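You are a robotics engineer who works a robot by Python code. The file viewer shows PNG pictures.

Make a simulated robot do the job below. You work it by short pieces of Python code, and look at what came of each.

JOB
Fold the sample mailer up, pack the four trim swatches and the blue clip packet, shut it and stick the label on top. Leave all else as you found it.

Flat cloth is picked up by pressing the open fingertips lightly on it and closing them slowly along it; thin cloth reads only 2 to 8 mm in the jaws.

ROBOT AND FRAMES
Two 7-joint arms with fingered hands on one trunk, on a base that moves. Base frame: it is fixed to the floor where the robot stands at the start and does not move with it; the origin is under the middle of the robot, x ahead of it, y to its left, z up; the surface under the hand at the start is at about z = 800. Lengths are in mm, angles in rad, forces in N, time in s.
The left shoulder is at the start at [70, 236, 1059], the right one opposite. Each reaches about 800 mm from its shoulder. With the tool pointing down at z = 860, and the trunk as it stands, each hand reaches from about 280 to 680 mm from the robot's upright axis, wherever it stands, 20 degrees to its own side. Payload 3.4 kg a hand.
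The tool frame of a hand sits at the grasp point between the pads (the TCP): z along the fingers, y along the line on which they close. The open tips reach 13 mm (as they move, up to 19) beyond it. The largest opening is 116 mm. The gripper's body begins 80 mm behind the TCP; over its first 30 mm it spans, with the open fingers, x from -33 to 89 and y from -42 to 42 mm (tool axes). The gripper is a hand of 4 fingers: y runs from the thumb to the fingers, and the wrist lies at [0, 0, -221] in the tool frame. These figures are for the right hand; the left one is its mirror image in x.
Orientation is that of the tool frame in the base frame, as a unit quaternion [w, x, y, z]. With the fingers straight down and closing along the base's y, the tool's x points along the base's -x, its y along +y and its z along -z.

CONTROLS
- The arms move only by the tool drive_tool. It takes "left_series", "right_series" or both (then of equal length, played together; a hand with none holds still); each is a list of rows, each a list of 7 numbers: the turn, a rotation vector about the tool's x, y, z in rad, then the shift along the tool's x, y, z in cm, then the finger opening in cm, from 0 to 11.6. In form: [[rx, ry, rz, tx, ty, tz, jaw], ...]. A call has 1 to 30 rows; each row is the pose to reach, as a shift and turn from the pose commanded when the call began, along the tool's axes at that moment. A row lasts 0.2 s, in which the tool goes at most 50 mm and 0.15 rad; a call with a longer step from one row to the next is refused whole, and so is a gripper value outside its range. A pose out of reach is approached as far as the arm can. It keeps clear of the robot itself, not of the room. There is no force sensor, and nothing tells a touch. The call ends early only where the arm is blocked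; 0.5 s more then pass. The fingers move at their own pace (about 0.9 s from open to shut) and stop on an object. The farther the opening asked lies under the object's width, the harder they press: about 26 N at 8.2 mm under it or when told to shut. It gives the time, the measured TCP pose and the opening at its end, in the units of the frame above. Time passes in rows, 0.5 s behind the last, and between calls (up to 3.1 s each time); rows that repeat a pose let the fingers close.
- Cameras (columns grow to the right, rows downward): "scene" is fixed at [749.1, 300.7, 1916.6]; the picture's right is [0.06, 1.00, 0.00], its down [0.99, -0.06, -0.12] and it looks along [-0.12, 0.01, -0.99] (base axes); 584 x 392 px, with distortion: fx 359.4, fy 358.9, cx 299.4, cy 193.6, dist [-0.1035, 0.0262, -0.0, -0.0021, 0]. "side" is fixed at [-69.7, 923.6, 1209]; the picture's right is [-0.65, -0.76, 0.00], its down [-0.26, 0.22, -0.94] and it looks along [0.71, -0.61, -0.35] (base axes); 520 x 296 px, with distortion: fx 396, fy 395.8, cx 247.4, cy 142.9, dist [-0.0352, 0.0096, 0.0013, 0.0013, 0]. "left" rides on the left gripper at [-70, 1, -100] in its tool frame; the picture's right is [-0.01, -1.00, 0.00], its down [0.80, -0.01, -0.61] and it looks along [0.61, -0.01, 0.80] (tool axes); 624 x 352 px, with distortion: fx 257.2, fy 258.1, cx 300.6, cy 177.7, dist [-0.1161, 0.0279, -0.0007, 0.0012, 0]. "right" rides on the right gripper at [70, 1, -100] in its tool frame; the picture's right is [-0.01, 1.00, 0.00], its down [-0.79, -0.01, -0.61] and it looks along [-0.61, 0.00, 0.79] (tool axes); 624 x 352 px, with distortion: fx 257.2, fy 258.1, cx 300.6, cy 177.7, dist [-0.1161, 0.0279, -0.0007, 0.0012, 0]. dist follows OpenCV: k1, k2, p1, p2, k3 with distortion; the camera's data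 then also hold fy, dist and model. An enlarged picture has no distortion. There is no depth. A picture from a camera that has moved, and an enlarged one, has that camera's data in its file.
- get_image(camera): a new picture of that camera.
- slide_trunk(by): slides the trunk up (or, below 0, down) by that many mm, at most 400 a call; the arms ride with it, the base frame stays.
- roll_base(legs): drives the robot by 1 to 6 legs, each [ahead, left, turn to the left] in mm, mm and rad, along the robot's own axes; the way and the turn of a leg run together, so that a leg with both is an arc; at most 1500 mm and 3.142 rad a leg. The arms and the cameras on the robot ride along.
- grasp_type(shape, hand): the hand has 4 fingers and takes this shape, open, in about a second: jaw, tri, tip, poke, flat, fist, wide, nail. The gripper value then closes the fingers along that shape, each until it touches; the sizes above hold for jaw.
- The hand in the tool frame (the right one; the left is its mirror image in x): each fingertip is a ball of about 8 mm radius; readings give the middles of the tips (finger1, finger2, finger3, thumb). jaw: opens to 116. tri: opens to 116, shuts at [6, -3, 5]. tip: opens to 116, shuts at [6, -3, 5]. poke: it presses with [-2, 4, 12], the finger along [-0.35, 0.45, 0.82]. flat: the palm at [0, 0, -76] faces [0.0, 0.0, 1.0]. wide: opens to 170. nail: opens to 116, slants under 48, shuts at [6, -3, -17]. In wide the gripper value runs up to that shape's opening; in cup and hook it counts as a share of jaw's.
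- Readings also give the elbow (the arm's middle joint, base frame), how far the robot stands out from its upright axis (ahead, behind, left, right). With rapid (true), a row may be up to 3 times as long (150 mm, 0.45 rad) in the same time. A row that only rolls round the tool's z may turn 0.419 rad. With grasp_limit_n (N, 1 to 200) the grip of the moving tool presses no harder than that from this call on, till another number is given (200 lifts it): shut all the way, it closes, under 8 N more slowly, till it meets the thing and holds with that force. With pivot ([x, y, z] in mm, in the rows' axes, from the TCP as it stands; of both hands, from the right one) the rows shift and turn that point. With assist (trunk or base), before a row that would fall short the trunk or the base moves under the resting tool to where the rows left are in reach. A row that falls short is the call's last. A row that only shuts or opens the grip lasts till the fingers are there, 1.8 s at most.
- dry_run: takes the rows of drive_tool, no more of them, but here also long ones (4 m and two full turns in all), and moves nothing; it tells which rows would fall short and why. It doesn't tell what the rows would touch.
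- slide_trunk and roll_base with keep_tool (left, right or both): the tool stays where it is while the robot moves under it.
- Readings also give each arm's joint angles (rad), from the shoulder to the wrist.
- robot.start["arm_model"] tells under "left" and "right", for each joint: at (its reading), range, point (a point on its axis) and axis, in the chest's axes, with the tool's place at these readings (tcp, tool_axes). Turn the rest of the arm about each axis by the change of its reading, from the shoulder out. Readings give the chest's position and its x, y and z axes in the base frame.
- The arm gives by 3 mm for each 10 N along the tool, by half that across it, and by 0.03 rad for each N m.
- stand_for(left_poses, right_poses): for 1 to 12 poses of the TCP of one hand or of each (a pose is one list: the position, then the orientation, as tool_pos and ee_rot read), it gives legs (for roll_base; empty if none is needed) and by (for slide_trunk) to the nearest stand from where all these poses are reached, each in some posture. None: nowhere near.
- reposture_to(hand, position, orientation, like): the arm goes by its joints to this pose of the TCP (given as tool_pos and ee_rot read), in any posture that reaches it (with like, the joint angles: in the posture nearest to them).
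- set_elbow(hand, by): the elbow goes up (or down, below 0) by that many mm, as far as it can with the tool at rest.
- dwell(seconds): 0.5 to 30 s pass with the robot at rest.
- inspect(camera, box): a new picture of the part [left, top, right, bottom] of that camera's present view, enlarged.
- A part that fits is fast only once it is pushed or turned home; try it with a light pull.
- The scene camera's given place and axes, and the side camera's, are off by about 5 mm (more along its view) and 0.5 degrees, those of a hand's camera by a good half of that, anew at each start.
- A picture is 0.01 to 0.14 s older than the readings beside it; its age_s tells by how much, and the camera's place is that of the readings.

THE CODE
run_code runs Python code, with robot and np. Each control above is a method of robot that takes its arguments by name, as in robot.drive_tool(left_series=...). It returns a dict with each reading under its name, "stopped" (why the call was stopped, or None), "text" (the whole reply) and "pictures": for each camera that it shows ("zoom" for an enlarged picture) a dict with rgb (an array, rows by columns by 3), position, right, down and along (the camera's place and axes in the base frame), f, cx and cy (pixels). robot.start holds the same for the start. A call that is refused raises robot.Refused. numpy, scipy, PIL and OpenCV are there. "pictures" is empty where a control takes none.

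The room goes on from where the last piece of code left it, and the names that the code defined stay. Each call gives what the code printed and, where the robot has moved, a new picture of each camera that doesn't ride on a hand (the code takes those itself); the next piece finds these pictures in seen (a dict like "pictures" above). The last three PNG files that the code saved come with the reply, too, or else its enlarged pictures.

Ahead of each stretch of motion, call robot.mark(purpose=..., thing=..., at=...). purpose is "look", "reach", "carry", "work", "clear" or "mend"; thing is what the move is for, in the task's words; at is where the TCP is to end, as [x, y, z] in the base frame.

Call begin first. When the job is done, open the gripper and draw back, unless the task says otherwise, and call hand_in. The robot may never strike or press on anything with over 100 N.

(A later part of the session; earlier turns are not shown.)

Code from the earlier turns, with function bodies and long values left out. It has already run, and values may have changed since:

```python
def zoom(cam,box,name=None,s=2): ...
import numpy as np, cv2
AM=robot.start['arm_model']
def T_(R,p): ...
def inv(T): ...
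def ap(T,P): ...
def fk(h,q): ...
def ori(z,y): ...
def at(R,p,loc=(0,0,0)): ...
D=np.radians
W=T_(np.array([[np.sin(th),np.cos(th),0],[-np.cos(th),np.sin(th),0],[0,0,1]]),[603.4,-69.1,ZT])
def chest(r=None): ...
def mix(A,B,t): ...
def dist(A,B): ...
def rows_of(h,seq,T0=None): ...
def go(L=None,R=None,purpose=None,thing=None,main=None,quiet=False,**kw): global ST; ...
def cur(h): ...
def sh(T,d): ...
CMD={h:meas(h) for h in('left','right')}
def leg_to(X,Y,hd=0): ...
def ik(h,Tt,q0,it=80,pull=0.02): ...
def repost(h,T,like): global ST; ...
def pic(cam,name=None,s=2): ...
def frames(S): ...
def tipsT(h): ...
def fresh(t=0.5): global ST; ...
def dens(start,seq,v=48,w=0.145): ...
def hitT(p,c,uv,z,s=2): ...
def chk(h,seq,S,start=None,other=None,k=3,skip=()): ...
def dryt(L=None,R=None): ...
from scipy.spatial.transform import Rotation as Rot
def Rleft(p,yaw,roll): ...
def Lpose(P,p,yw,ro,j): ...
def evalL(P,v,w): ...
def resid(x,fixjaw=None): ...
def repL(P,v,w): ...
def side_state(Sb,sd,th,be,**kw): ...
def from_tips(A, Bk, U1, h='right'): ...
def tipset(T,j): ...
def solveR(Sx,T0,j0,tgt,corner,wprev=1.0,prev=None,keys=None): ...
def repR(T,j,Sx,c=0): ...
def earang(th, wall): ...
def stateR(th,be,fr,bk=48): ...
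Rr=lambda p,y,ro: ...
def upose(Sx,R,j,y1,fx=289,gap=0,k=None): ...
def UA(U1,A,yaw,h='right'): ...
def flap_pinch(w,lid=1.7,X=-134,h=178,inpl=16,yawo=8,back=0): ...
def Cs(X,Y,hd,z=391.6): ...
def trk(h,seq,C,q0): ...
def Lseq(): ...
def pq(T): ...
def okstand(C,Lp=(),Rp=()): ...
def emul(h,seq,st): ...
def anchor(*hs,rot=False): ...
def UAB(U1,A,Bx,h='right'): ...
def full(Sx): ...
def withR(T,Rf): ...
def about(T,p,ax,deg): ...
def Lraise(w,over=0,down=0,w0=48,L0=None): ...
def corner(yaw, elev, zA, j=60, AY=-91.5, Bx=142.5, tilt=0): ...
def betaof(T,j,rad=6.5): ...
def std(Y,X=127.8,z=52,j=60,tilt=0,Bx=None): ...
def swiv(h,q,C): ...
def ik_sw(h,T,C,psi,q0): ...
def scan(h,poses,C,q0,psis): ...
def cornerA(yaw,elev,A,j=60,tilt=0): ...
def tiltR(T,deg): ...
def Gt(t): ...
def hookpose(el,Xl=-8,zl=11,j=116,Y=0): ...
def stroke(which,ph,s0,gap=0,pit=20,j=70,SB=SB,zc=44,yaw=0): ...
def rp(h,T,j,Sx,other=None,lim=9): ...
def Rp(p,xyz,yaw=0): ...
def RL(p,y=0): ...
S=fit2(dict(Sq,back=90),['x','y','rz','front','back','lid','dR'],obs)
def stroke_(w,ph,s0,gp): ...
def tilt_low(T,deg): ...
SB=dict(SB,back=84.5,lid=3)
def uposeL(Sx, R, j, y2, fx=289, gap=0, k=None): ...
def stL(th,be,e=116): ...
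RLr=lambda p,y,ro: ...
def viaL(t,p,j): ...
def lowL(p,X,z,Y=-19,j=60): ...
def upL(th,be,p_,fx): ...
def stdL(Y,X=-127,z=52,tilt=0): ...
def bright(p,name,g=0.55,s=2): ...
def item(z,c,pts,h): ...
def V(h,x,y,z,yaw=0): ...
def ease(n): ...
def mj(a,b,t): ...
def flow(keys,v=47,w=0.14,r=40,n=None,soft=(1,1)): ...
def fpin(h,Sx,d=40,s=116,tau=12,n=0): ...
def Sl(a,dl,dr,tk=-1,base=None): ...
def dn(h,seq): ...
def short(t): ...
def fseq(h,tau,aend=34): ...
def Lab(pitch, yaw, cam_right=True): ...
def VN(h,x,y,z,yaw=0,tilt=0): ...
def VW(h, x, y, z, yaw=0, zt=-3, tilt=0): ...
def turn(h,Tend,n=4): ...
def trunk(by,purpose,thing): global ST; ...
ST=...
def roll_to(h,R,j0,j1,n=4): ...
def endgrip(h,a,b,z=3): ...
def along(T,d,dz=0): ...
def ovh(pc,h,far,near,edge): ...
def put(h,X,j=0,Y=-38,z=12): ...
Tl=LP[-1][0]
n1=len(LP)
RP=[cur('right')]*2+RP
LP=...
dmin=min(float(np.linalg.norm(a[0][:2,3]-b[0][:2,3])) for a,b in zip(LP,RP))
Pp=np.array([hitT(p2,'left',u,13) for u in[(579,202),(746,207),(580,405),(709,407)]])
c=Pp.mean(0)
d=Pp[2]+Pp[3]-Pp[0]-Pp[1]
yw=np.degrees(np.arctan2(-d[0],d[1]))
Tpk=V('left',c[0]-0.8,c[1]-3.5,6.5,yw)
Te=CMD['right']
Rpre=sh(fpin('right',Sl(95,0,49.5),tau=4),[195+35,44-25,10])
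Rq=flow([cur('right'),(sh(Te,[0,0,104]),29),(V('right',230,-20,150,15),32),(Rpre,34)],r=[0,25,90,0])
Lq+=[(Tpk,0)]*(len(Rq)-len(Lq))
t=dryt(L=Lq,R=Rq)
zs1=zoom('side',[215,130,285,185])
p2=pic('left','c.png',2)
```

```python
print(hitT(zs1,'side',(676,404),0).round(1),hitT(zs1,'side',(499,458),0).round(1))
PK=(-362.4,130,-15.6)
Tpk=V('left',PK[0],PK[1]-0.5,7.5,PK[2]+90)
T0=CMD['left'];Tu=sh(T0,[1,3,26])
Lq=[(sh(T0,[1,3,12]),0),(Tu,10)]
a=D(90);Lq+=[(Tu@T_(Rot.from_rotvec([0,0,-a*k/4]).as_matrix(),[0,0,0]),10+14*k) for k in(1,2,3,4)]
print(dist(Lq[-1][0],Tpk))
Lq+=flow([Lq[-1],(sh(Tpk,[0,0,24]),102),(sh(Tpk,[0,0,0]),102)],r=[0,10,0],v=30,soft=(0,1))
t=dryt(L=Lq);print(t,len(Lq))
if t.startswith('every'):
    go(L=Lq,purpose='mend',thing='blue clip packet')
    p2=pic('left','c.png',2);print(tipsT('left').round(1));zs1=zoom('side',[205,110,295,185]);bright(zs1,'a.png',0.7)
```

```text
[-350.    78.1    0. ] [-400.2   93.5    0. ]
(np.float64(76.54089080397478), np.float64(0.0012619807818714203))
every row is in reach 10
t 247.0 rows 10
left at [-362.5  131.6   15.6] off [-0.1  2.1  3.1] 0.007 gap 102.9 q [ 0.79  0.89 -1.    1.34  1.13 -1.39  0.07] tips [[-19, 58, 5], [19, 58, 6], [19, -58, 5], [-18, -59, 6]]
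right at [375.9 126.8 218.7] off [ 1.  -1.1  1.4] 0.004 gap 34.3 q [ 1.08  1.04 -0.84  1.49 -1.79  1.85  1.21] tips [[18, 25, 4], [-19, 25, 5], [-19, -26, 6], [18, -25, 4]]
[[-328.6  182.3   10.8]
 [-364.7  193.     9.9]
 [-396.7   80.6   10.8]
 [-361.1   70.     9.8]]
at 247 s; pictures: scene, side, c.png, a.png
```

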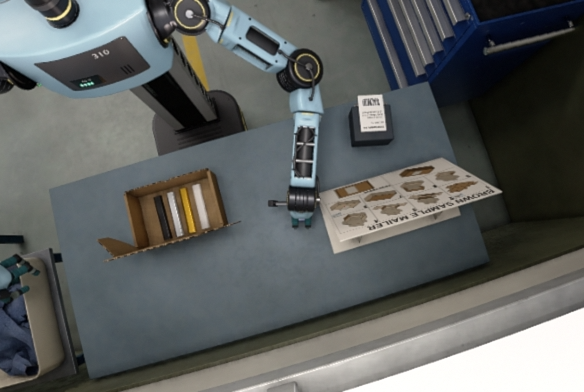

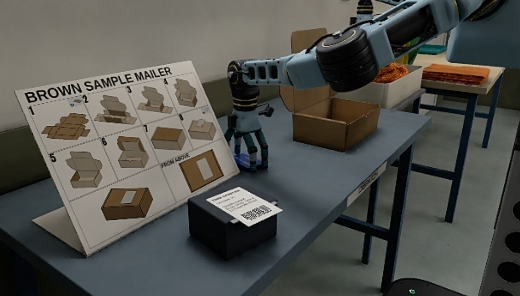

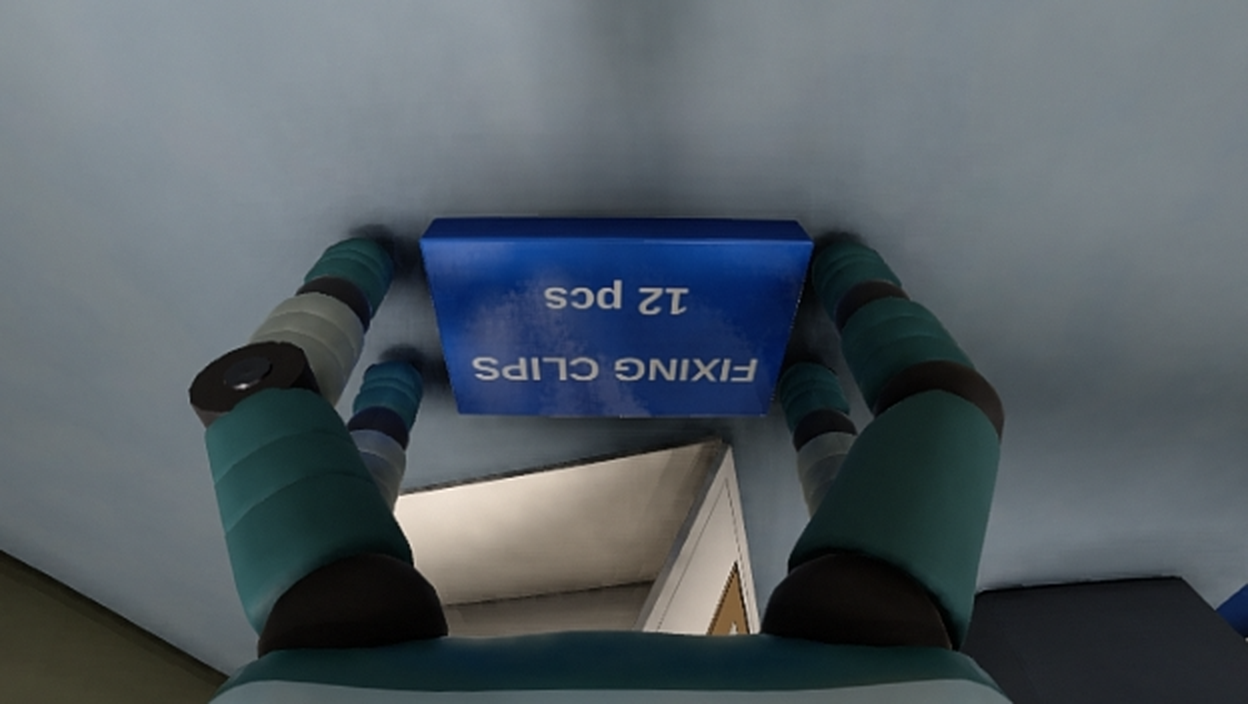

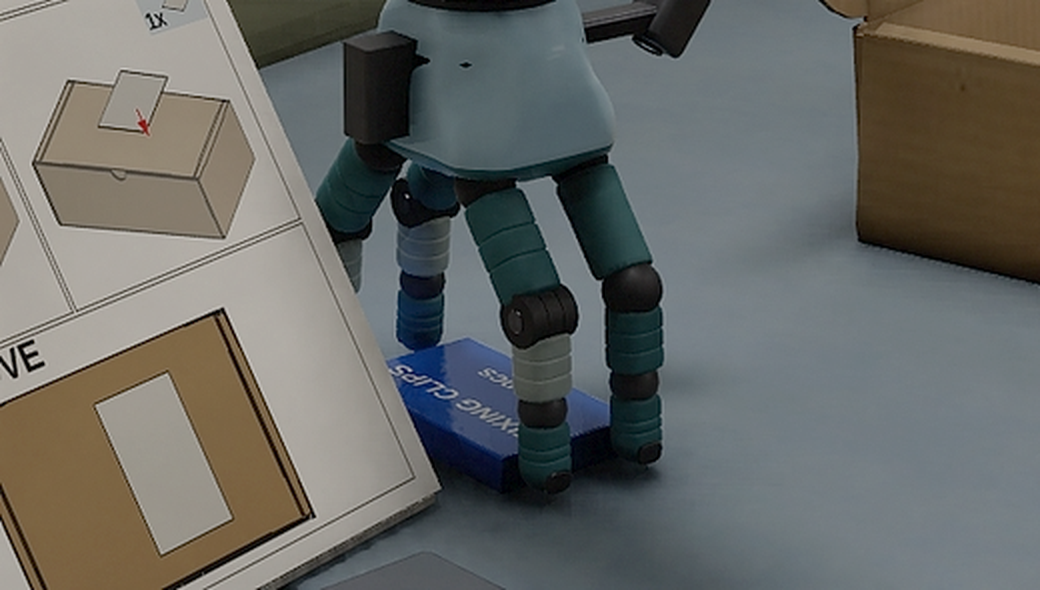

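```python
Tpk=sh(Tpk,[-0.7,-2.5,-3])
go(L=[(Tpk,102),(Tpk,102),(Tpk,82)],purpose='reach',thing='blue clip packet',grasp_limit_n=4)
p2=pic('left','c.png',2);print(tipsT('left').round(1));zs1=zoom('side',[205,110,295,185]);bright(zs1,'a.png',0.7)
```

```text
t 248.7 rows 3
left at [-363.5  126.8   10.5] off [-0.4 -0.2  1. ] 0.007 gap 85.0 q [ 0.78  0.89 -1.    1.35  1.13 -1.38  0.07] tips [[-19, 53, 4], [19, 52, 4], [20, -51, 4], [-18, -50, 4]]
right at [375.9 126.6 218.8] off [ 0.9 -1.3  1.5] 0.004 gap 34.3 q [ 1.08  1.04 -0.84  1.49 -1.79  1.85  1.21] tips [[18, 25, 4], [-19, 25, 5], [-19, -26, 6], [18, -25, 4]]
[[-330.5  172.8    7. ]
 [-367.7  182.3    6.5]
 [-396.3   83.     6. ]
 [-359.9   73.3    5.7]]
at 249 s; pictures: scene, side, c.png, a.png
```

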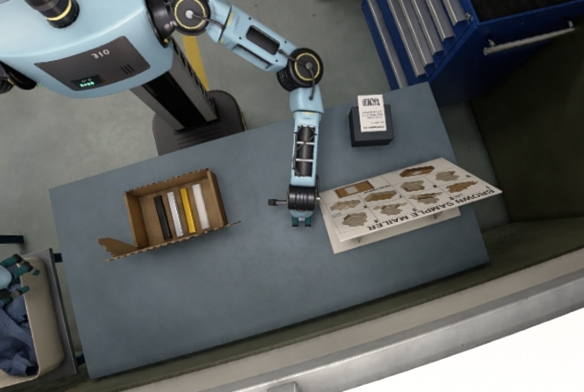

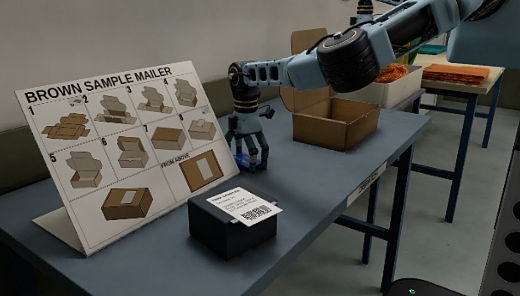

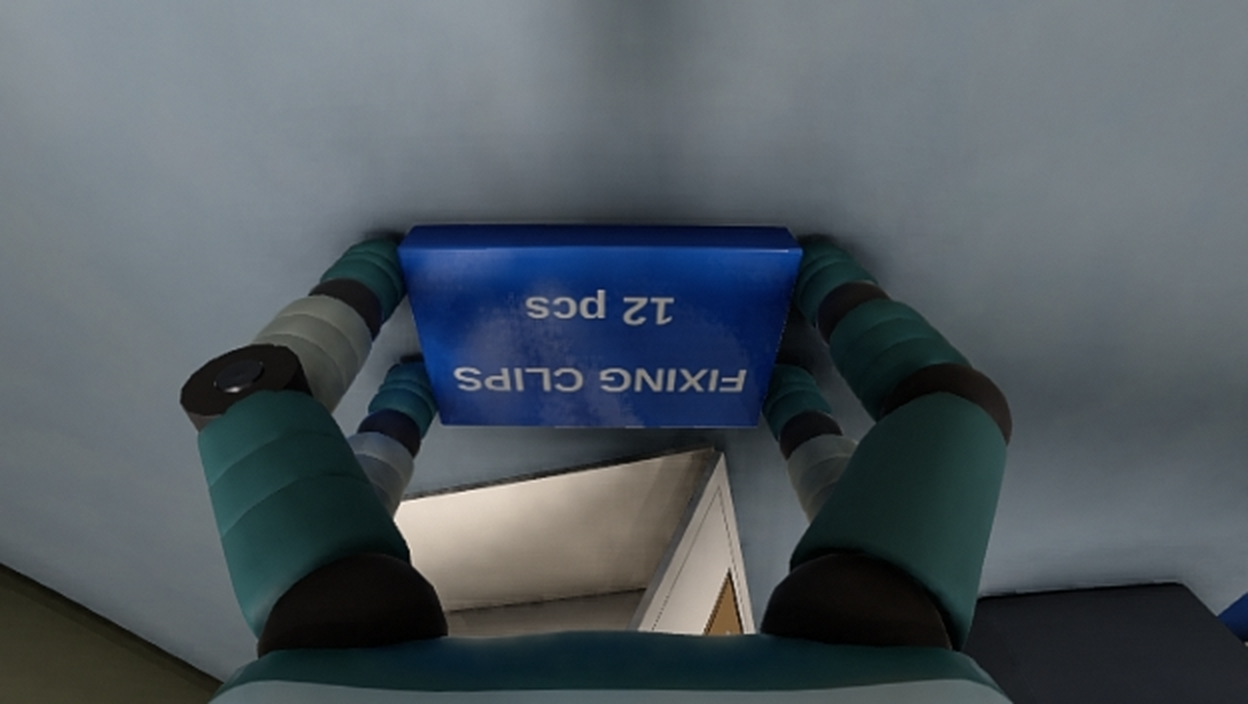

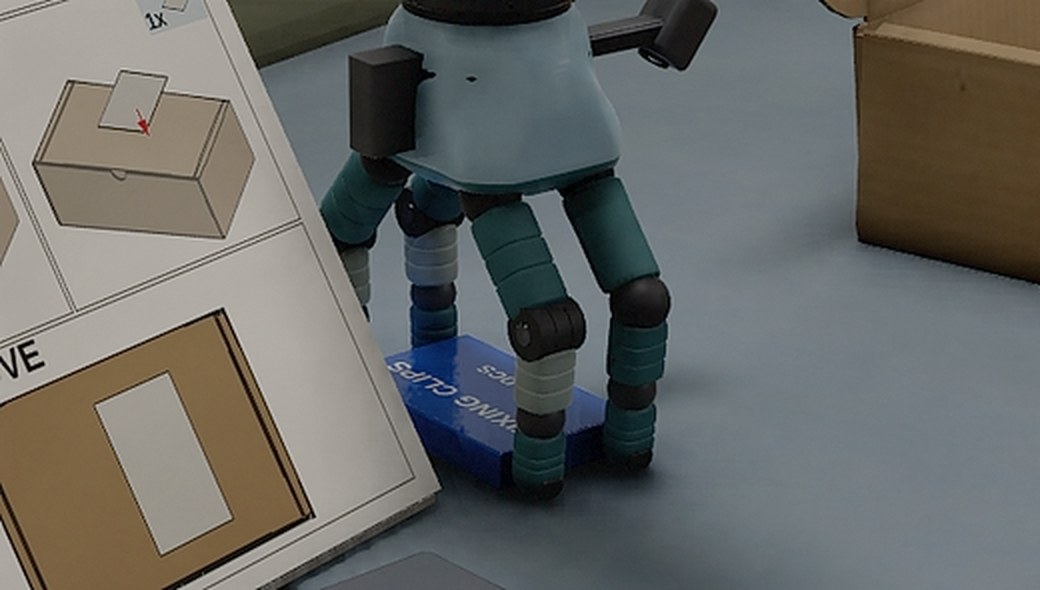

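```python
Tq=V('left',-338,62,30,PK[2]+70)
Lq=[(sh(Tpk,[0,0,7]),82)]+flow([(sh(Tpk,[0,0,7]),82),(sh(Tpk,[3,-6,20]),82),(Tq,82)],r=[0,12,0],v=26)
go(L=Lq,purpose='carry',thing='blue clip packet')
p2=pic('left','c.png',2)
```

```text
t 250.3 rows 5
left at [-337.4   62.2   36.2] off [0.6 0.2 1.2] 0.009 gap 85.5 q [ 0.68  1.11 -1.    1.76  1.16 -1.39 -0.05] tips [[-19, 50, 5], [19, 51, 5], [19, -51, 5], [-18, -52, 5]]
right at [375.9 126.7 218.7] off [ 1.  -1.2  1.4] 0.004 gap 34.3 q [ 1.08  1.04 -0.84  1.49 -1.79  1.85  1.21] tips [[18, 25, 4], [-19, 25, 5], [-19, -26, 6], [18, -25, 4]]
at 250 s; pictures: scene, side, c.png
```

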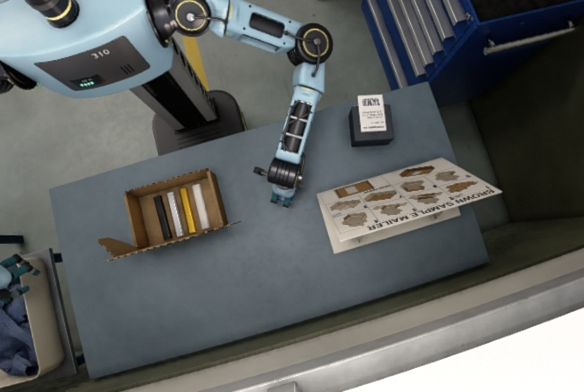

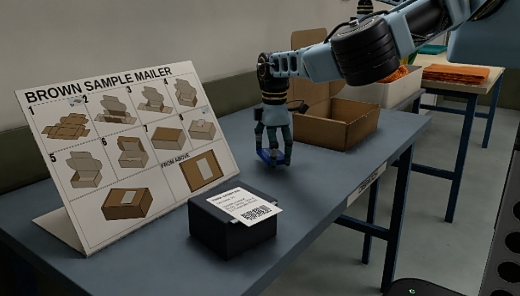

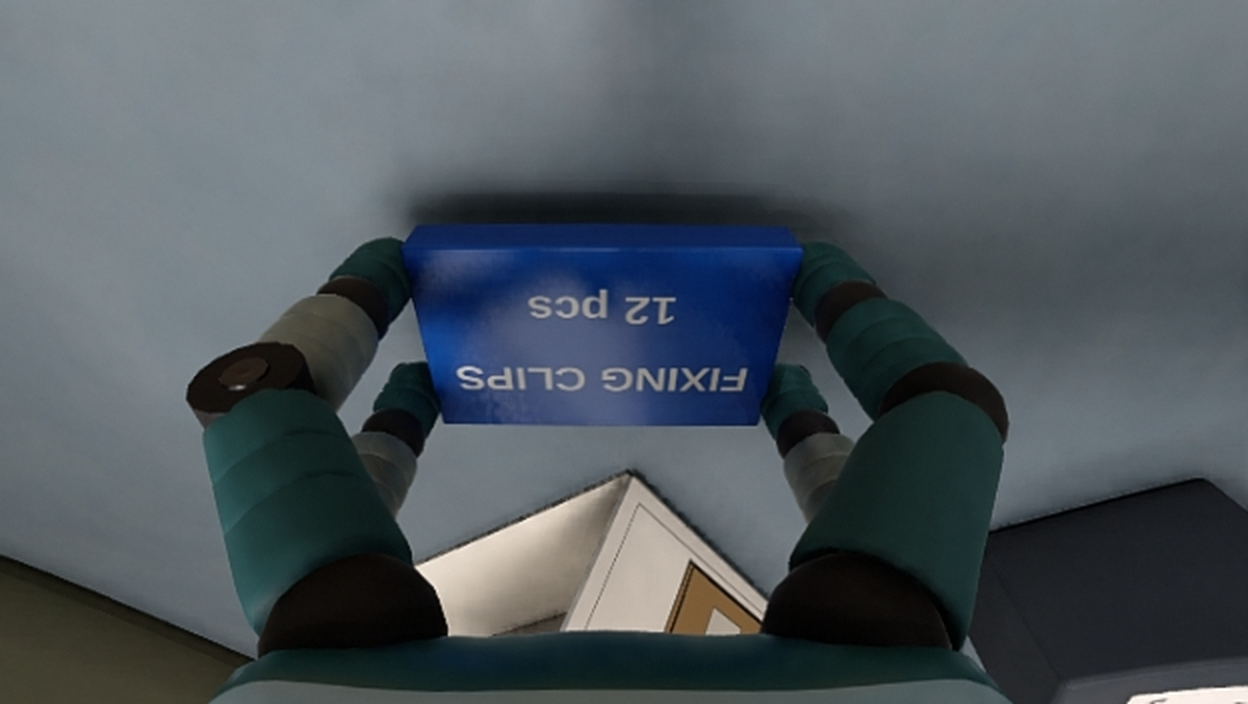

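```python
Tp_=V('left',-1,42,21,0)
Lq=flow([cur('left'),(V('left',-255,20,115,32),82),(V('left',-1,32,115,0),82),(Tp_,82)],r=[0,60,50,0],v=44)
Lq+=[(Tp_,100)]
chk('left',[(T,max(j,86)) for T,j in Lq],S)
t=dryt(L=Lq);print(t,len(Lq))
if t.startswith('every'):
    go(L=Lq,purpose='carry',thing='blue clip packet, into the mailer')
    p2=pic('left','c.png',2)
    if ST['left_finger_gap']>95:
        go(L=flow([cur('left'),(sh(Tp_,[0,0,70]),100),(V('left',-20,30,135,-12),70)],r=[0,25,0]),purpose='clear',thing='blue clip packet')
    z1=zoom('scene',[70,120,290,280],'a.png',2);p2=pic('left','b.png',2)
```

```text
left {'base': (10.0, 'c-0', 12), 'table': (13.0, 'c-0', 12)}
every row is in reach 13
t 254.4 rows 13
left at [-2.4 40.  24.9] off [-1.4 -2.  -1.1] 0.007 gap 99.9 q [ 0.91  0.24 -1.36  1.53  0.93 -1.57 -0.36] tips [[-19, 58, 5], [20, 58, 5], [19, -58, 5], [-18, -59, 5]]
right at [376.2 125.4 218.6] off [ 1.3 -2.5  1.3] 0.004 gap 34.3 q [ 1.08  1.04 -0.84  1.49 -1.79  1.85  1.21] tips [[18, 25, 4], [-19, 25, 5], [-19, -26, 6], [18, -25, 4]]
t 255.7 rows 4
left at [-20.   30.1 140. ] off [-0.   0.1  0. ] 0.007 gap 72.9 q [ 1.08  0.33 -1.25  1.8   1.13 -1.8  -0.44] tips [[-19, 43, 4], [19, 43, 6], [19, -45, 6], [-18, -43, 4]]
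right at [376.4 125.6 218.5] off [ 1.4 -2.3  1.2] 0.004 gap 34.3 q [ 1.08  1.04 -0.84  1.49 -1.79  1.85  1.21] tips [[18, 25, 4], [-19, 25, 5], [-19, -26, 6], [18, -25, 4]]
at 256 s; pictures: scene, side, c.png, a.png, b.png
```

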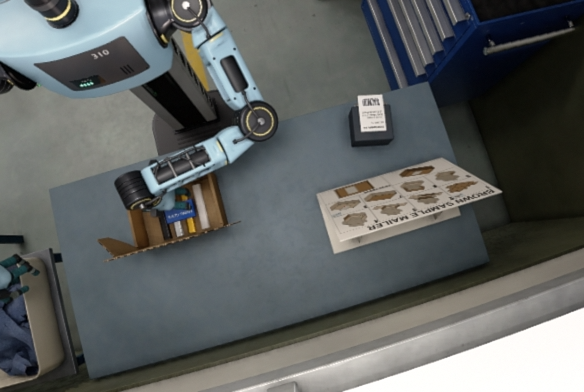

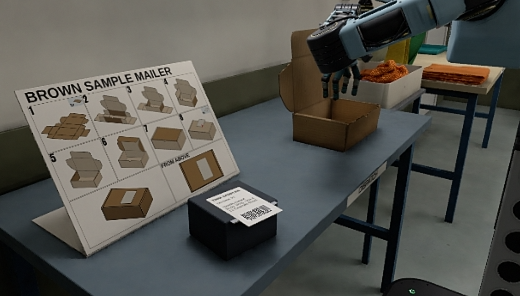

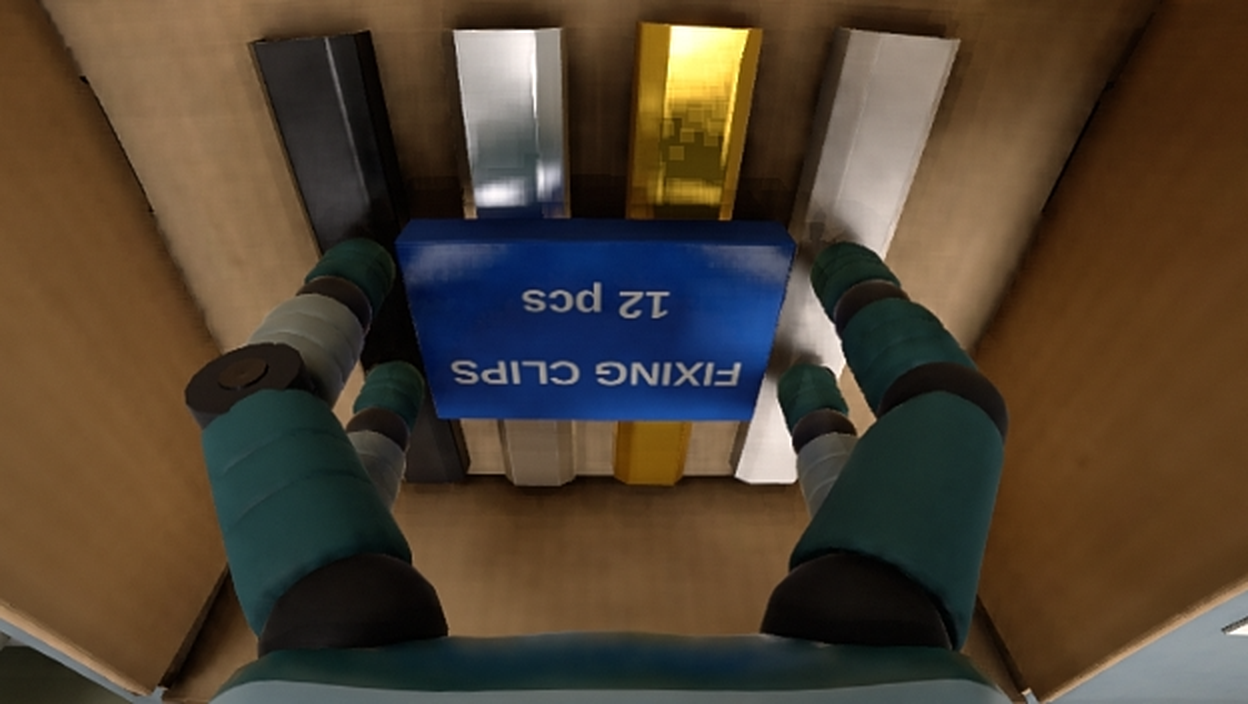

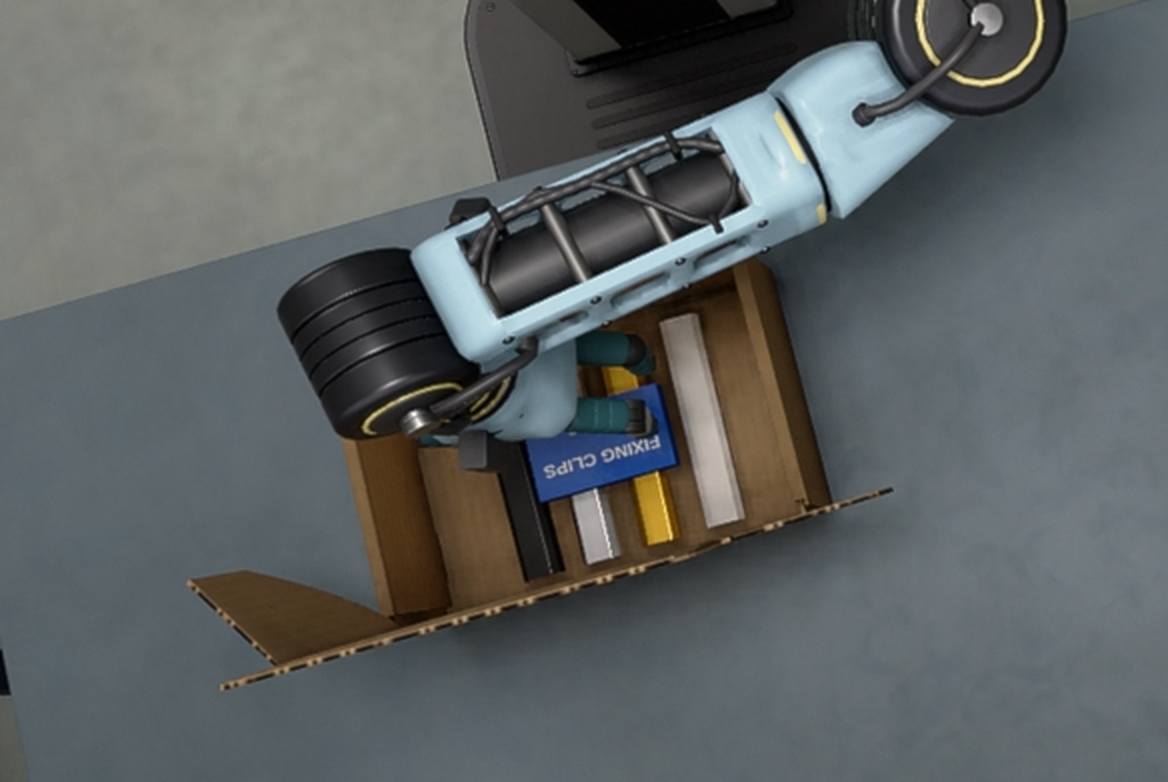

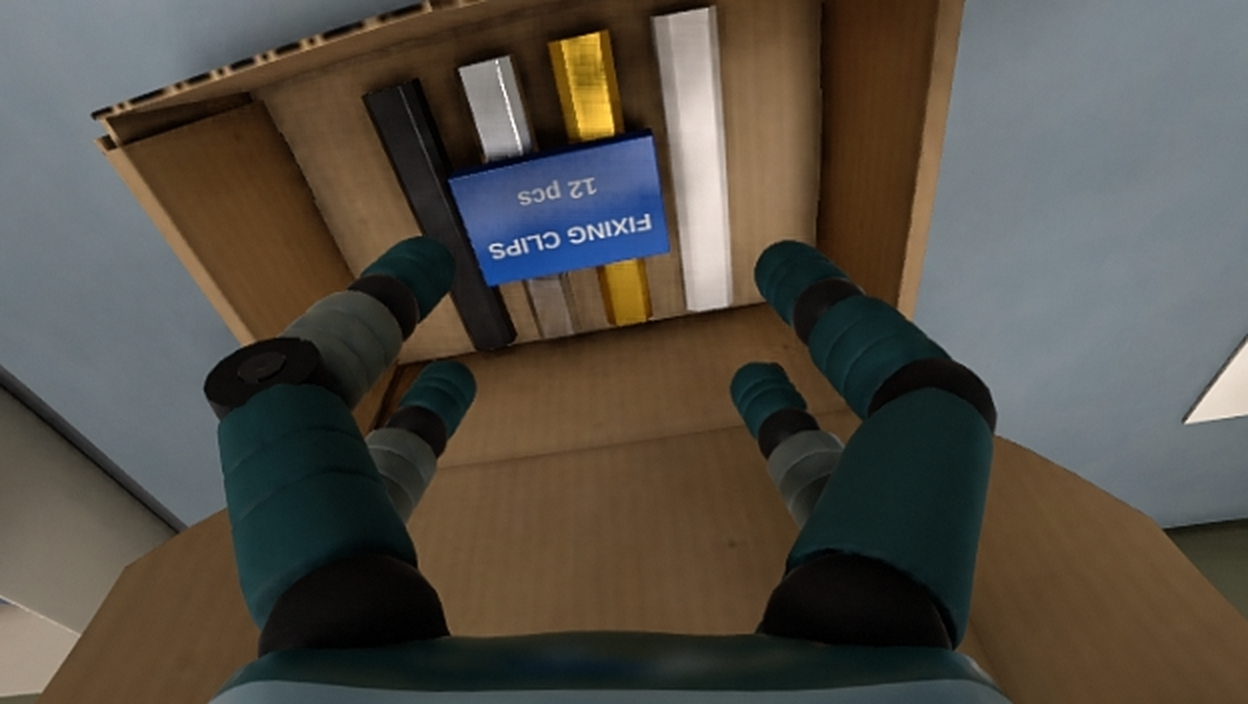

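```python
def closeseq(h,tau):
    m=1 if h=='right' else -1
    sq=fseq(h,tau,36);T=sq[-1][0];T1=T@T_(np.eye(3),[0,0,-48]);T2=sh(T1,[m*70,0,20])
    sq+=[(T1,20),(T2,20)]
    if h=='right': sq+=[(V('right',200,40,150),60),(V('right',150,156,60),60)]
    else: sq+=[(V('left',-120,-60,290),0),(V('left',0,-20,270),0),(V('left',0,-50,130),0),(V('left',0,0,95),0)]
    return sq
def emul2(h,seq,st):
    # arms ride with the base: express the sequence in the present chest frame
    M=chest()@inv(Cs(*st));s2=[(M@T,j) for T,j in seq];s2=dens(cur(h),s2,v=400,w=0.5)
    t=robot.dry_run(**{h+'_series':rows_of(h,s2)})['text']
    return len(s2),short(' | '.join(l for l in t.split('\n') if 'fingertips' not in l))
for st in[(-200,-420,0,470),(-200,-440,0,440),(-230,-430,0,450),(-230,-410,0,490),(-260,-420,0,460),(-200,-450,5,430)]:
    print(st,[(h,emul2(h,closeseq(h,4),st)) for h in('left','right')])
```

```text
(-200, -420, 0, 470) [('left', (20, 'row 18, 19, 20 (row 18: joint 2 at its end (1 is at the shoulder); short by 13.0 mm a')), ('right', (14, 'row 8 (row 8: joint 5, 7 at its end (1 is at the shoulder); short by 32.0 mm and 0.26'))]
(-200, -440, 0, 440) [('left', (20, 'row 3, 4, 5, 18, 19, 20 (row 3: joint 2 at its end (1 is at the shoulder); short by 1')), ('right', (14, 'row 8 (row 8: joint 5, 7 at its end (1 is at the shoulder); short by 25.0 mm and 0.19'))]
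(-230, -430, 0, 450) [('left', (20, 'row 3, 4, 5, 8, 18, 19, 20 (row 3: joint 2 at its end (1 is at the shoulder); short b')), ('right', (14, 'row 8, 9, 10 (row 8: joint 7 at its end (1 is at the shoulder); short by 29.0 mm and '))]
(-230, -410, 0, 490) [('left', (20, "row 4, 18, 19, 20 (row 4: the arm would meet the robot's body; short by 30.0 mm and 0")), ('right', (14, 'ok'))]
(-260, -420, 0, 460) [('left', (20, 'row 3, 4, 5, 6, 7, 8, 18, 19, 20 (row 3: joint 2 at its end (1 is at the shoulder); s')), ('right', (14, 'ok'))]
(-200, -450, 5, 430) [('left', (20, 'row 3, 4, 5, 6, 7, 8, 18, 19, 20 (row 3: joint 2 at its end (1 is at the shoulder); s')), ('right', (14, 'row 8, 9, 10 (row 8: joint 7 at its end (1 is at the shoulder); short by 29.0 mm and '))]
at 256 s; pictures: scene, side
```

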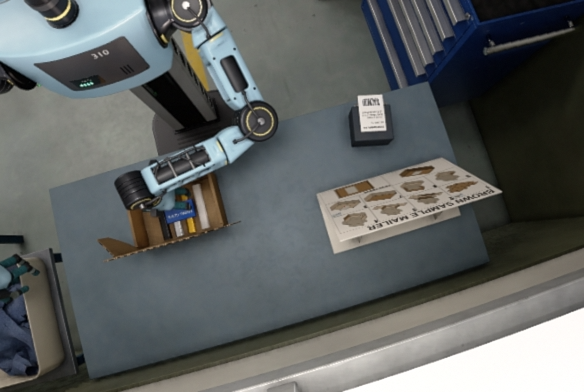

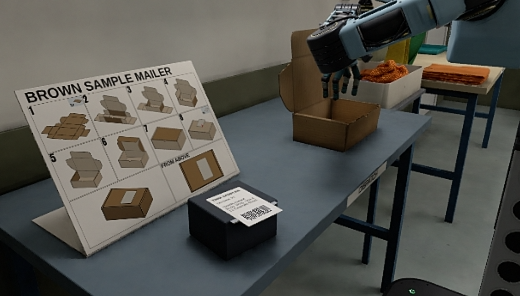

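```python
for st in[(-5,-376,0,470),(-5,-376,0,520),(-5,-430,0,450)]:
    print(st,emul2('left',closeseq('left',6),st))
    for yw in (0,-12,-25):
      for pt in(10,25):
        sq=[(V('left',-330,-60,200),30),(at(Lab(5,-12+yw),[-655,-124,76],[0,0,5]),20),(at(Lab(10,-12+yw),[-560,-30,150],[0,0,5]),0),(at(Lab(pt,yw-5),[-300,20,170],[0,0,5]),0),(at(Lab(pt,yw),[20,0,130],[0,0,5]),0),(at(Lab(pt,yw),[20,-12,105],[0,0,5]),0)]
        print('   label',yw,pt,emul2('left',sq,st))
print(list(AM.keys()));print(AM['right'])
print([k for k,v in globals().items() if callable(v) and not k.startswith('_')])
```

```text
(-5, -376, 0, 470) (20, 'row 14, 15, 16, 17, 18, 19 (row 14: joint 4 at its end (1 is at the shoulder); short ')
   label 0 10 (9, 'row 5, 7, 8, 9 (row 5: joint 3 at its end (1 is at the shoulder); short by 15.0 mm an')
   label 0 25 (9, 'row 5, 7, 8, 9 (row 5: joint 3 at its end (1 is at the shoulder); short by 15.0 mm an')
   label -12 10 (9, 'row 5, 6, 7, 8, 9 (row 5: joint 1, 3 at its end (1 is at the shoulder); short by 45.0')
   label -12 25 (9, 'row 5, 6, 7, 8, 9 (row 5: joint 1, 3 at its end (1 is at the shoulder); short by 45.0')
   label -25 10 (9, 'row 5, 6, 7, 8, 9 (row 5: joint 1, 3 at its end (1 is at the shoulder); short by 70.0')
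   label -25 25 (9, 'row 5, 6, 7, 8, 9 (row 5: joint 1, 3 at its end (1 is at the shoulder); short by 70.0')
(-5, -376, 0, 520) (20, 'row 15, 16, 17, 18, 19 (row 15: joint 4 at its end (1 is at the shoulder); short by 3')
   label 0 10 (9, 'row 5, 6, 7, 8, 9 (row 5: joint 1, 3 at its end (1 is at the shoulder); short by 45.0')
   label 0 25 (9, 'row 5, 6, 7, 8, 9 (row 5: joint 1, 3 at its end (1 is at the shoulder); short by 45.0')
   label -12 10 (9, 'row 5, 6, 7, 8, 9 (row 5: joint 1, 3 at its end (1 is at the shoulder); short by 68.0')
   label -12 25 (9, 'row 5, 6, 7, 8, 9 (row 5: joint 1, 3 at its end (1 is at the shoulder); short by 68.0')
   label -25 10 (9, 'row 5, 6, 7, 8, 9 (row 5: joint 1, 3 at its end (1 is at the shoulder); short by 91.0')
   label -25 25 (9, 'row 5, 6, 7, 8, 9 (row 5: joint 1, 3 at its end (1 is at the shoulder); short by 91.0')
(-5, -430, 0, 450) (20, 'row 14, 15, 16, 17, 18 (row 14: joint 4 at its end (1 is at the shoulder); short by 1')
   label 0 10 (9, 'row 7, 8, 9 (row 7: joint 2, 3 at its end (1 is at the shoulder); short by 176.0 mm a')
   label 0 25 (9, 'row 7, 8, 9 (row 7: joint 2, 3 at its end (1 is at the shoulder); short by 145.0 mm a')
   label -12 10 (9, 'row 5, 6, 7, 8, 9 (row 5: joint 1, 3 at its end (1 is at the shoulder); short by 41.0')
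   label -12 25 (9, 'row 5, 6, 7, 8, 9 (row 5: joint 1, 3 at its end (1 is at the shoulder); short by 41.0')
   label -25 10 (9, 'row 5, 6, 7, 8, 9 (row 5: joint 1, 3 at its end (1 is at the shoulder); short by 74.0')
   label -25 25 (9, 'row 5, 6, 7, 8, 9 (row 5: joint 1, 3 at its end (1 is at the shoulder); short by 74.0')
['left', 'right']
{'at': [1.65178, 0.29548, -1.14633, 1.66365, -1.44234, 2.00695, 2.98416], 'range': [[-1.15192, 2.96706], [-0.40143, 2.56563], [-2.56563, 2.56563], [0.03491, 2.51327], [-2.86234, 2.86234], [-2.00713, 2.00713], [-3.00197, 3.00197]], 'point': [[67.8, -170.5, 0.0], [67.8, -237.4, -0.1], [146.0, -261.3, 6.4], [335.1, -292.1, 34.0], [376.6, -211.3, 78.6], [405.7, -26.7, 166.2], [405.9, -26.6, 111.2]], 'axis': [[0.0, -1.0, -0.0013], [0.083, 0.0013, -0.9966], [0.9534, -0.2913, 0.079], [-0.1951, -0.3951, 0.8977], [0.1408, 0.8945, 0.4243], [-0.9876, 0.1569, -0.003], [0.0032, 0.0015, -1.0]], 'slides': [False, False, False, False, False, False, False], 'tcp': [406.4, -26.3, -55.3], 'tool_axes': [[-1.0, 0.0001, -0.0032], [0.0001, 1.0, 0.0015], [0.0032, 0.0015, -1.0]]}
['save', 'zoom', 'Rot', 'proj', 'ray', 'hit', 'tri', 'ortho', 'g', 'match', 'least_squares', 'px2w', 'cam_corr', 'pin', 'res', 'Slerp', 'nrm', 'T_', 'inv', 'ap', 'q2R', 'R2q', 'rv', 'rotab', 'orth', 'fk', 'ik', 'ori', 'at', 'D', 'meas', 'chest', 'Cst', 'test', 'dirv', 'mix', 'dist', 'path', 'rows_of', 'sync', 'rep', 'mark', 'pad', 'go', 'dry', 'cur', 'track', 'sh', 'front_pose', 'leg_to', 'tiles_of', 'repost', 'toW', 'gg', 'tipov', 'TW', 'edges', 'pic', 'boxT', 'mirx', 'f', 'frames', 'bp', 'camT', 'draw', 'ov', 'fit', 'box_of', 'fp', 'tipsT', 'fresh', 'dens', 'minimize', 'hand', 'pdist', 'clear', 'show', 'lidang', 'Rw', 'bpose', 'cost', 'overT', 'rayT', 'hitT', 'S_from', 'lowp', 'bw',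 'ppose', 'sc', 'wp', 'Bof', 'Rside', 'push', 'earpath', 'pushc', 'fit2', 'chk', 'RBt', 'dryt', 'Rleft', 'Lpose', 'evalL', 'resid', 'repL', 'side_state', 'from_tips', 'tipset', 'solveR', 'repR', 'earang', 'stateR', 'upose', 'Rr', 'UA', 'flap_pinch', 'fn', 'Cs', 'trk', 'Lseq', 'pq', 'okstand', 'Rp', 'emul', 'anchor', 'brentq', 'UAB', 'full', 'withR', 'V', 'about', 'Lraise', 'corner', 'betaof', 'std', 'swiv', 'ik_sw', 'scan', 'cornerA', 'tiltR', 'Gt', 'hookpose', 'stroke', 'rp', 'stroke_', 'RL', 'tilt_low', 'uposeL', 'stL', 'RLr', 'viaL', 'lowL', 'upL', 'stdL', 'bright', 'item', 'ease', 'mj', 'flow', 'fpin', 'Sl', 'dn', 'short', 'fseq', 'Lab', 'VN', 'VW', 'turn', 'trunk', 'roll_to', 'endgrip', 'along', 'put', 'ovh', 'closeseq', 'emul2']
at 256 s; pictures: scene, side
```

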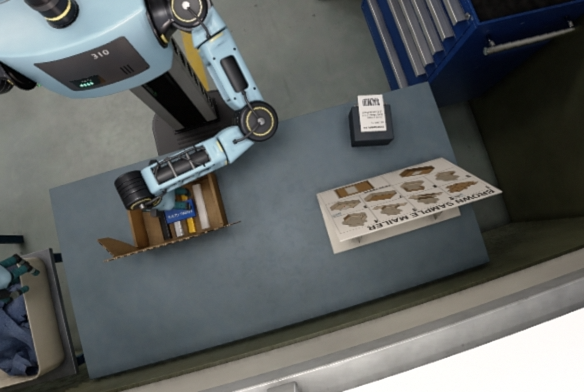

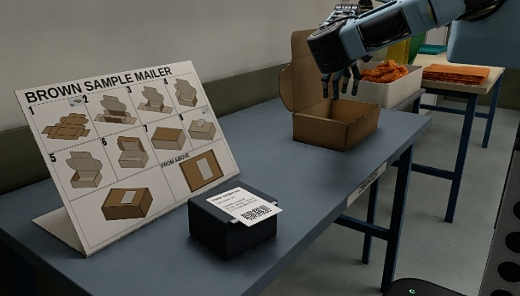

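```python
for st in[(0,-480,0,360),(0,-480,0,420),(-60,-480,0,380),(-60,-480,0,440),(-120,-470,0,400),(-120,-470,0,450),(-60,-490,-8,400),(-100,-470,-8,420)]:
    print(st);[print('   ',h,emul2(h,closeseq(h,3),st)) for h in('left','right')]
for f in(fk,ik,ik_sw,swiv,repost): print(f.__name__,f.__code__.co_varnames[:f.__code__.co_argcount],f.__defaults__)
```

```text
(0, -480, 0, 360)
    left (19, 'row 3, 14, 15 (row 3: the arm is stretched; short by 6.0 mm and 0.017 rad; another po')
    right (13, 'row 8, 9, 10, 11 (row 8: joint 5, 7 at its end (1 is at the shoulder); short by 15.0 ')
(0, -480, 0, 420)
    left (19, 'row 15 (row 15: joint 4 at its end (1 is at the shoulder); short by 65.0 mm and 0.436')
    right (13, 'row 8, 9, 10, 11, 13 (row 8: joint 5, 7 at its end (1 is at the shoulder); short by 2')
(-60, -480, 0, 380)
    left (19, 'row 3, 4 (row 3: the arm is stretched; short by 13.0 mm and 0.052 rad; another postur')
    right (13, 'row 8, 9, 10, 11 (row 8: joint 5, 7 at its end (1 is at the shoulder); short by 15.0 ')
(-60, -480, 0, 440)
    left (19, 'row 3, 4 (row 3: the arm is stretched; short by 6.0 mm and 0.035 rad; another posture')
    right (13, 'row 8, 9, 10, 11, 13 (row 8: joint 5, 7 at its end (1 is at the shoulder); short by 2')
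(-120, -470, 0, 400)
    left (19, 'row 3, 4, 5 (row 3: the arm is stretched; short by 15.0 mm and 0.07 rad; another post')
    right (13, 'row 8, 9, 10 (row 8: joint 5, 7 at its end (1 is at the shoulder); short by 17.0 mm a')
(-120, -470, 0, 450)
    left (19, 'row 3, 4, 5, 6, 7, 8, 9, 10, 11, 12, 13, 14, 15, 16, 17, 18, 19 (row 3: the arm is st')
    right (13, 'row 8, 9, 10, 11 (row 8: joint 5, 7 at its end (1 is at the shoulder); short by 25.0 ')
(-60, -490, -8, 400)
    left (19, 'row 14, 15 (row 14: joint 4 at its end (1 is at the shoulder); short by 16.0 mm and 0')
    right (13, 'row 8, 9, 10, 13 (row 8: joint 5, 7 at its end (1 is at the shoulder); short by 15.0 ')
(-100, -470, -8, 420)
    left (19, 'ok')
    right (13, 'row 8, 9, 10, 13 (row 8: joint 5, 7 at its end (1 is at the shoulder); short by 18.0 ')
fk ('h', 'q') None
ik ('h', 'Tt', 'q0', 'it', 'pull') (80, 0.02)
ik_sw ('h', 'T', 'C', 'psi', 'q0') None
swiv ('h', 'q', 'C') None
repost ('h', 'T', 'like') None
at 256 s; pictures: scene, side
```

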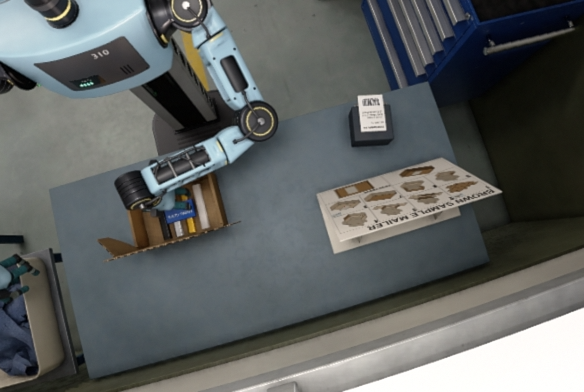

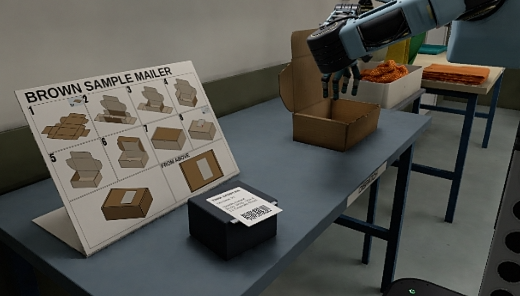

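```python
def fpin(h,Sx,d=40,s=116,tau=4,n=0,be=0):
    m=1 if h=='right' else -1;F=frames(Sx)['dR' if m>0 else 'dL']
    z=np.array([-m*np.sin(D(tau)),-np.cos(D(tau)),0]);R=ori(z,np.array([0,0,1.]))
    R=R@Rot.from_rotvec([-D(be),0,0]).as_matrix()
    return F@at(R,[m*(119.5+d),164.5+s,1.5+n],[0,0,5])
T=fpin('right',Sl(36,94,94,base=SB),be=18);print(T.round(2))
def fseq(h,tau,be,aend=36):
    return [(sh(fpin(h,Sl(95,0,49.5),tau=tau),[0,0,50]),30)]+[(fpin(h,Sl(a,dl,dr),tau=tau,be=be*k),6) for a,dl,dr,k in((95,0,49.5,0),(95,50,75,0.3),(95,100,100,0.6),(80,100,100,0.8),(65,98,98,1),(50,96,96,1),(aend,94,94,1))]
def closeseq(h,tau,be):
    m=1 if h=='right' else -1
    sq=fseq(h,tau,be);T=sq[-1][0];T1=T@T_(np.eye(3),[0,0,-45]);T2=sh(T1,[m*70,0,0])
    return sq+[(T1,20),(T2,20)]
for st in[(0,-465,0,420),(-60,-465,0,420),(-100,-465,-8,420),(-120,-455,0,440)]:
  for be in(15,25):
    print(st,be);[print('   ',h,emul2(h,closeseq(h,3,be),st)) for h in('left','right')]
```

```text
[[ -0.07  -0.95  -0.3  118.23]
 [ -0.53  -0.22   0.82 -31.94]
 [ -0.85   0.22  -0.49 122.45]
 [  0.     0.     0.     1.  ]]
(0, -465, 0, 420) 15
    left (14, 'ok')
    right (10, 'row 8, 9, 10 (row 8: joint 5, 7 at its end (1 is at the shoulder); short by 23.0 mm a')
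(0, -465, 0, 420) 25
    left (14, 'ok')
    right (10, 'ok')
(-60, -465, 0, 420) 15
    left (14, 'ok')
    right (10, 'row 8 (row 8: joint 5 at its end (1 is at the shoulder); short by 14.0 mm and 0.105 r')
(-60, -465, 0, 420) 25
    left (14, 'ok')
    right (10, 'ok')
(-100, -465, -8, 420) 15
    left (14, 'row 14 (row 14: joint 4 at its end (1 is at the shoulder); short by 5.0 mm and 0.0 ra')
    right (10, 'ok')
(-100, -465, -8, 420) 25
    left (14, 'ok')
    right (10, 'ok')
(-120, -455, 0, 440) 15
    left (14, 'ok')
    right (10, 'ok')
(-120, -455, 0, 440) 25
    left (14, 'ok')
    right (10, 'ok')
at 256 s; pictures: scene, side
```

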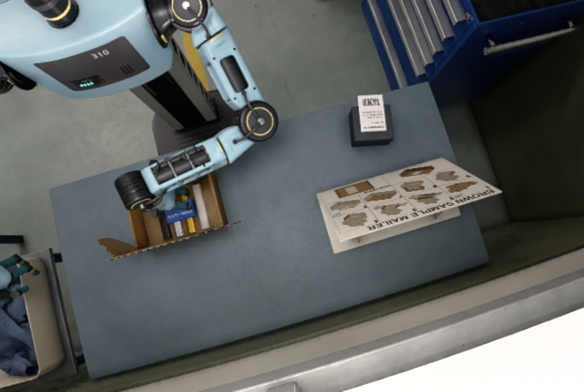

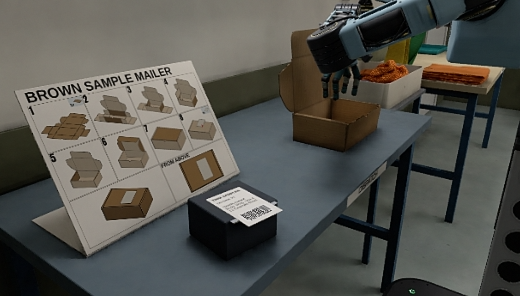

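```python
TAU=7;DD=41
def fstates(h):
    bm=22 if h=='right' else 14
    return [(95,0,49.5,0),(95,25,62,0.15*bm),(95,50,75,0.3*bm),(95,75,88,0.5*bm),(94,100,100,0.7*bm),(80,101,101,0.85*bm),(65,99,99,bm),(50,97,97,bm),(37,95,95,bm)]
def fp_(h,st_,base=None): return fpin(h,Sl(*st_[:3],base=base),d=DD,tau=TAU,be=st_[3])
for h in('left','right'):
    for st_ in fstates(h):
        print(h,st_,end=' ');rp(h,fp_(h,st_,SB),2,Sl(*st_[:3],base=SB),lim=10)
def closeseq(h):
    m=1 if h=='right' else -1
    sq=[(sh(fp_(h,fstates(h)[0]),[0,0,45]),22)]+[(fp_(h,s_),3) for s_ in fstates(h)];T=sq[-1][0];T1=T@T_(np.eye(3),[0,0,-45]);T2=sh(T1,[m*60,0,0])
    sq+=[(T1,20),(T2,20)]
    if h=='right': sq+=[(V('right',215,40,130),60),(V('right',150,156,65),60)]
    else: sq+=[(V('left',-200,-40,230),0),(V('left',-60,-10,270),0),(V('left',0,-10,250),0),(V('left',0,-55,130),0),(V('left',0,0,95),0)]
    return sq
for st in[(-90,-462,0,426),(-100,-462,-5,426),(-110,-455,-4,426)]:
    print(st);[print('   ',h,emul2(h,closeseq(h),st)) for h in('left','right')]
```

```text
left (95, 0, 49.5, 0) [-161.  100.  205.] {'tuck': (4, 'block'), 'dL': (-1, 'b-0')}
left (95, 25, 62, 2.1) [-157.   83.  206.] {'tuck': (4, 'block'), 'dL': (-1, 'c-0')}
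left (95, 50, 75, 4.2) [-147.   68.  207.] {'tuck': (6, 'block'), 'dL': (-1, 'c+0')}
left (95, 75, 88, 7.0) [-131.   60.  208.] {'tuck': (8, 'block'), 'dL': (-1, 'b-0')}
left (94, 100, 100, 9.799999999999999) [-113.   57.  208.] {'dL': (-1, 'c+0')}
left (80, 101, 101, 11.9) [-113.   28.  196.] {'dL': (-1, 'c+0')}
left (65, 99, 99, 14) [-114.    1.  176.] {'dL': (-1, 'c+0')}
left (50, 97, 97, 14) [-116.  -20.  150.] {'dL': (-1, 'c-0')}
left (37, 95, 95, 14) [-117.  -32.  124.] {'efL': (10, 'c-0'), 'sL': (10, 'c-0'), 'iL': (10, 'c-0'), 'dL': (-1, 'b-0')}
right (95, 0, 49.5, 0) [147.  68. 207.] {'tuck': (3, 'block'), 'dR': (0, 'c+0')}
right (95, 25, 62, 3.3) [139.  64. 208.] {'tuck': (5, 'block'), 'dR': (-1, 'c-0')}
right (95, 50, 75, 6.6) [131.  60. 208.] {'tuck': (8, 'block'), 'dR': (-1, 'b-0')}
right (95, 75, 88, 11.0) [122.  59. 208.] {'dR': (-1, 'b+0')}
right (94, 100, 100, 15.399999999999999) [114.  57. 207.] {'dR': (-1, 'c-0')}
right (80, 101, 101, 18.7) [113.  28. 196.] {'dR': (-1, 'c+0')}
right (65, 99, 99, 22) [115.   1. 176.] {'dR': (-1, 'b+0')}
right (50, 97, 97, 22) [116. -20. 150.] {'dR': (-1, 'b-0')}
right (37, 95, 95, 22) [118. -32. 123.] {'efR': (10, 'c-0'), 'sR': (9, 'c-0'), 'iR': (9, 'c-0'), 'dR': (-1, 'c-0')}
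(-90, -462, 0, 426)
    left (21, 'ok')
    right (16, 'ok')
(-100, -462, -5, 426)
    left (21, 'ok')
    right (16, 'row 16 (row 16: the arm is stretched; short by 7.0 mm and 0.0 rad; the last pose is i')
(-110, -455, -4, 426)
    left (21, 'ok')
    right (16, 'ok')
at 256 s; pictures: scene, side
```

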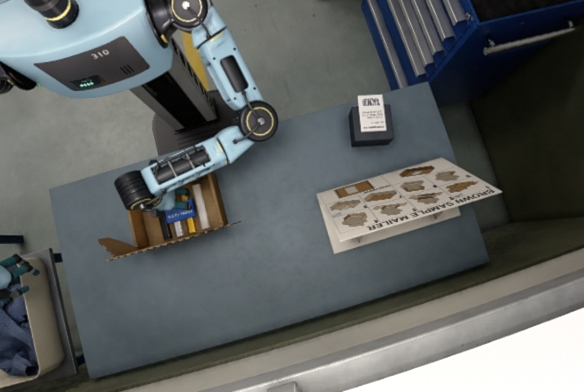

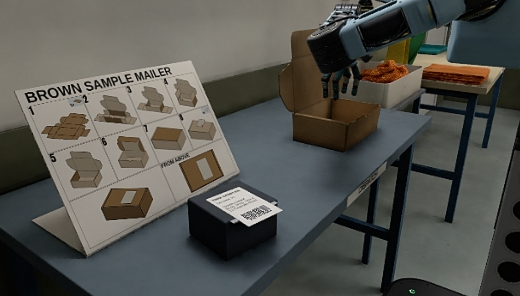

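```python
TAU=8;DD=43
def basemove(X,Y,hd,purpose,thing,main='left'):
    global ST
    C0=chest();M=Cs(X,Y,hd,C0[2,3])@inv(C0)
    robot.mark(purpose=purpose,thing=thing,at=[float(x) for x in ap(W,(M@CMD[main])[:3,3])])
    ST=robot.roll_base(legs=[leg_to(X,Y,hd)]);C1=chest();print(ST['stopped'],ST['time_s'],C1[:3,3].round(1),np.degrees(np.arctan2(C1[1,0],C1[0,0])).round(1))
    for h in CMD: CMD[h]=C1@inv(C0)@CMD[h]
    anchor('left','right')
basemove(-90,-459,0,'reach','dust flaps of the mailer')
HL=sh(fp_('left',fstates('left')[0]),[0,0,42]);HR=sh(fp_('right',fstates('right')[0]),[0,0,42])
Lq=flow([cur('left'),(sh(mix(CMD['left'],HL,0.55),[-55,-30,45]),40),(sh(HL,[-18,-8,12]),24),(HL,24)],r=[0,70,20,0])
Rq=flow([cur('right'),(sh(HR,[40,-14,14]),24),(HR,24)],r=[0,25,0],v=22)
chk('left',Lq,S);chk('right',Rq,S)
t=dryt(L=Lq,R=Rq);print(t,len(Lq),len(Rq))
```

```text
None 257.9 [ -92.3 -459.5  425.7] 90.0
left anchored by [1.  0.2 0.1]
right anchored by [ 1.8 -1.6  1.3]
left {'dL': (13.1, 'b-0', 11)}
right {'dR': (14.6, 'b-0', 8)}
every row is in reach 12 9
at 258 s; pictures: scene, side
```

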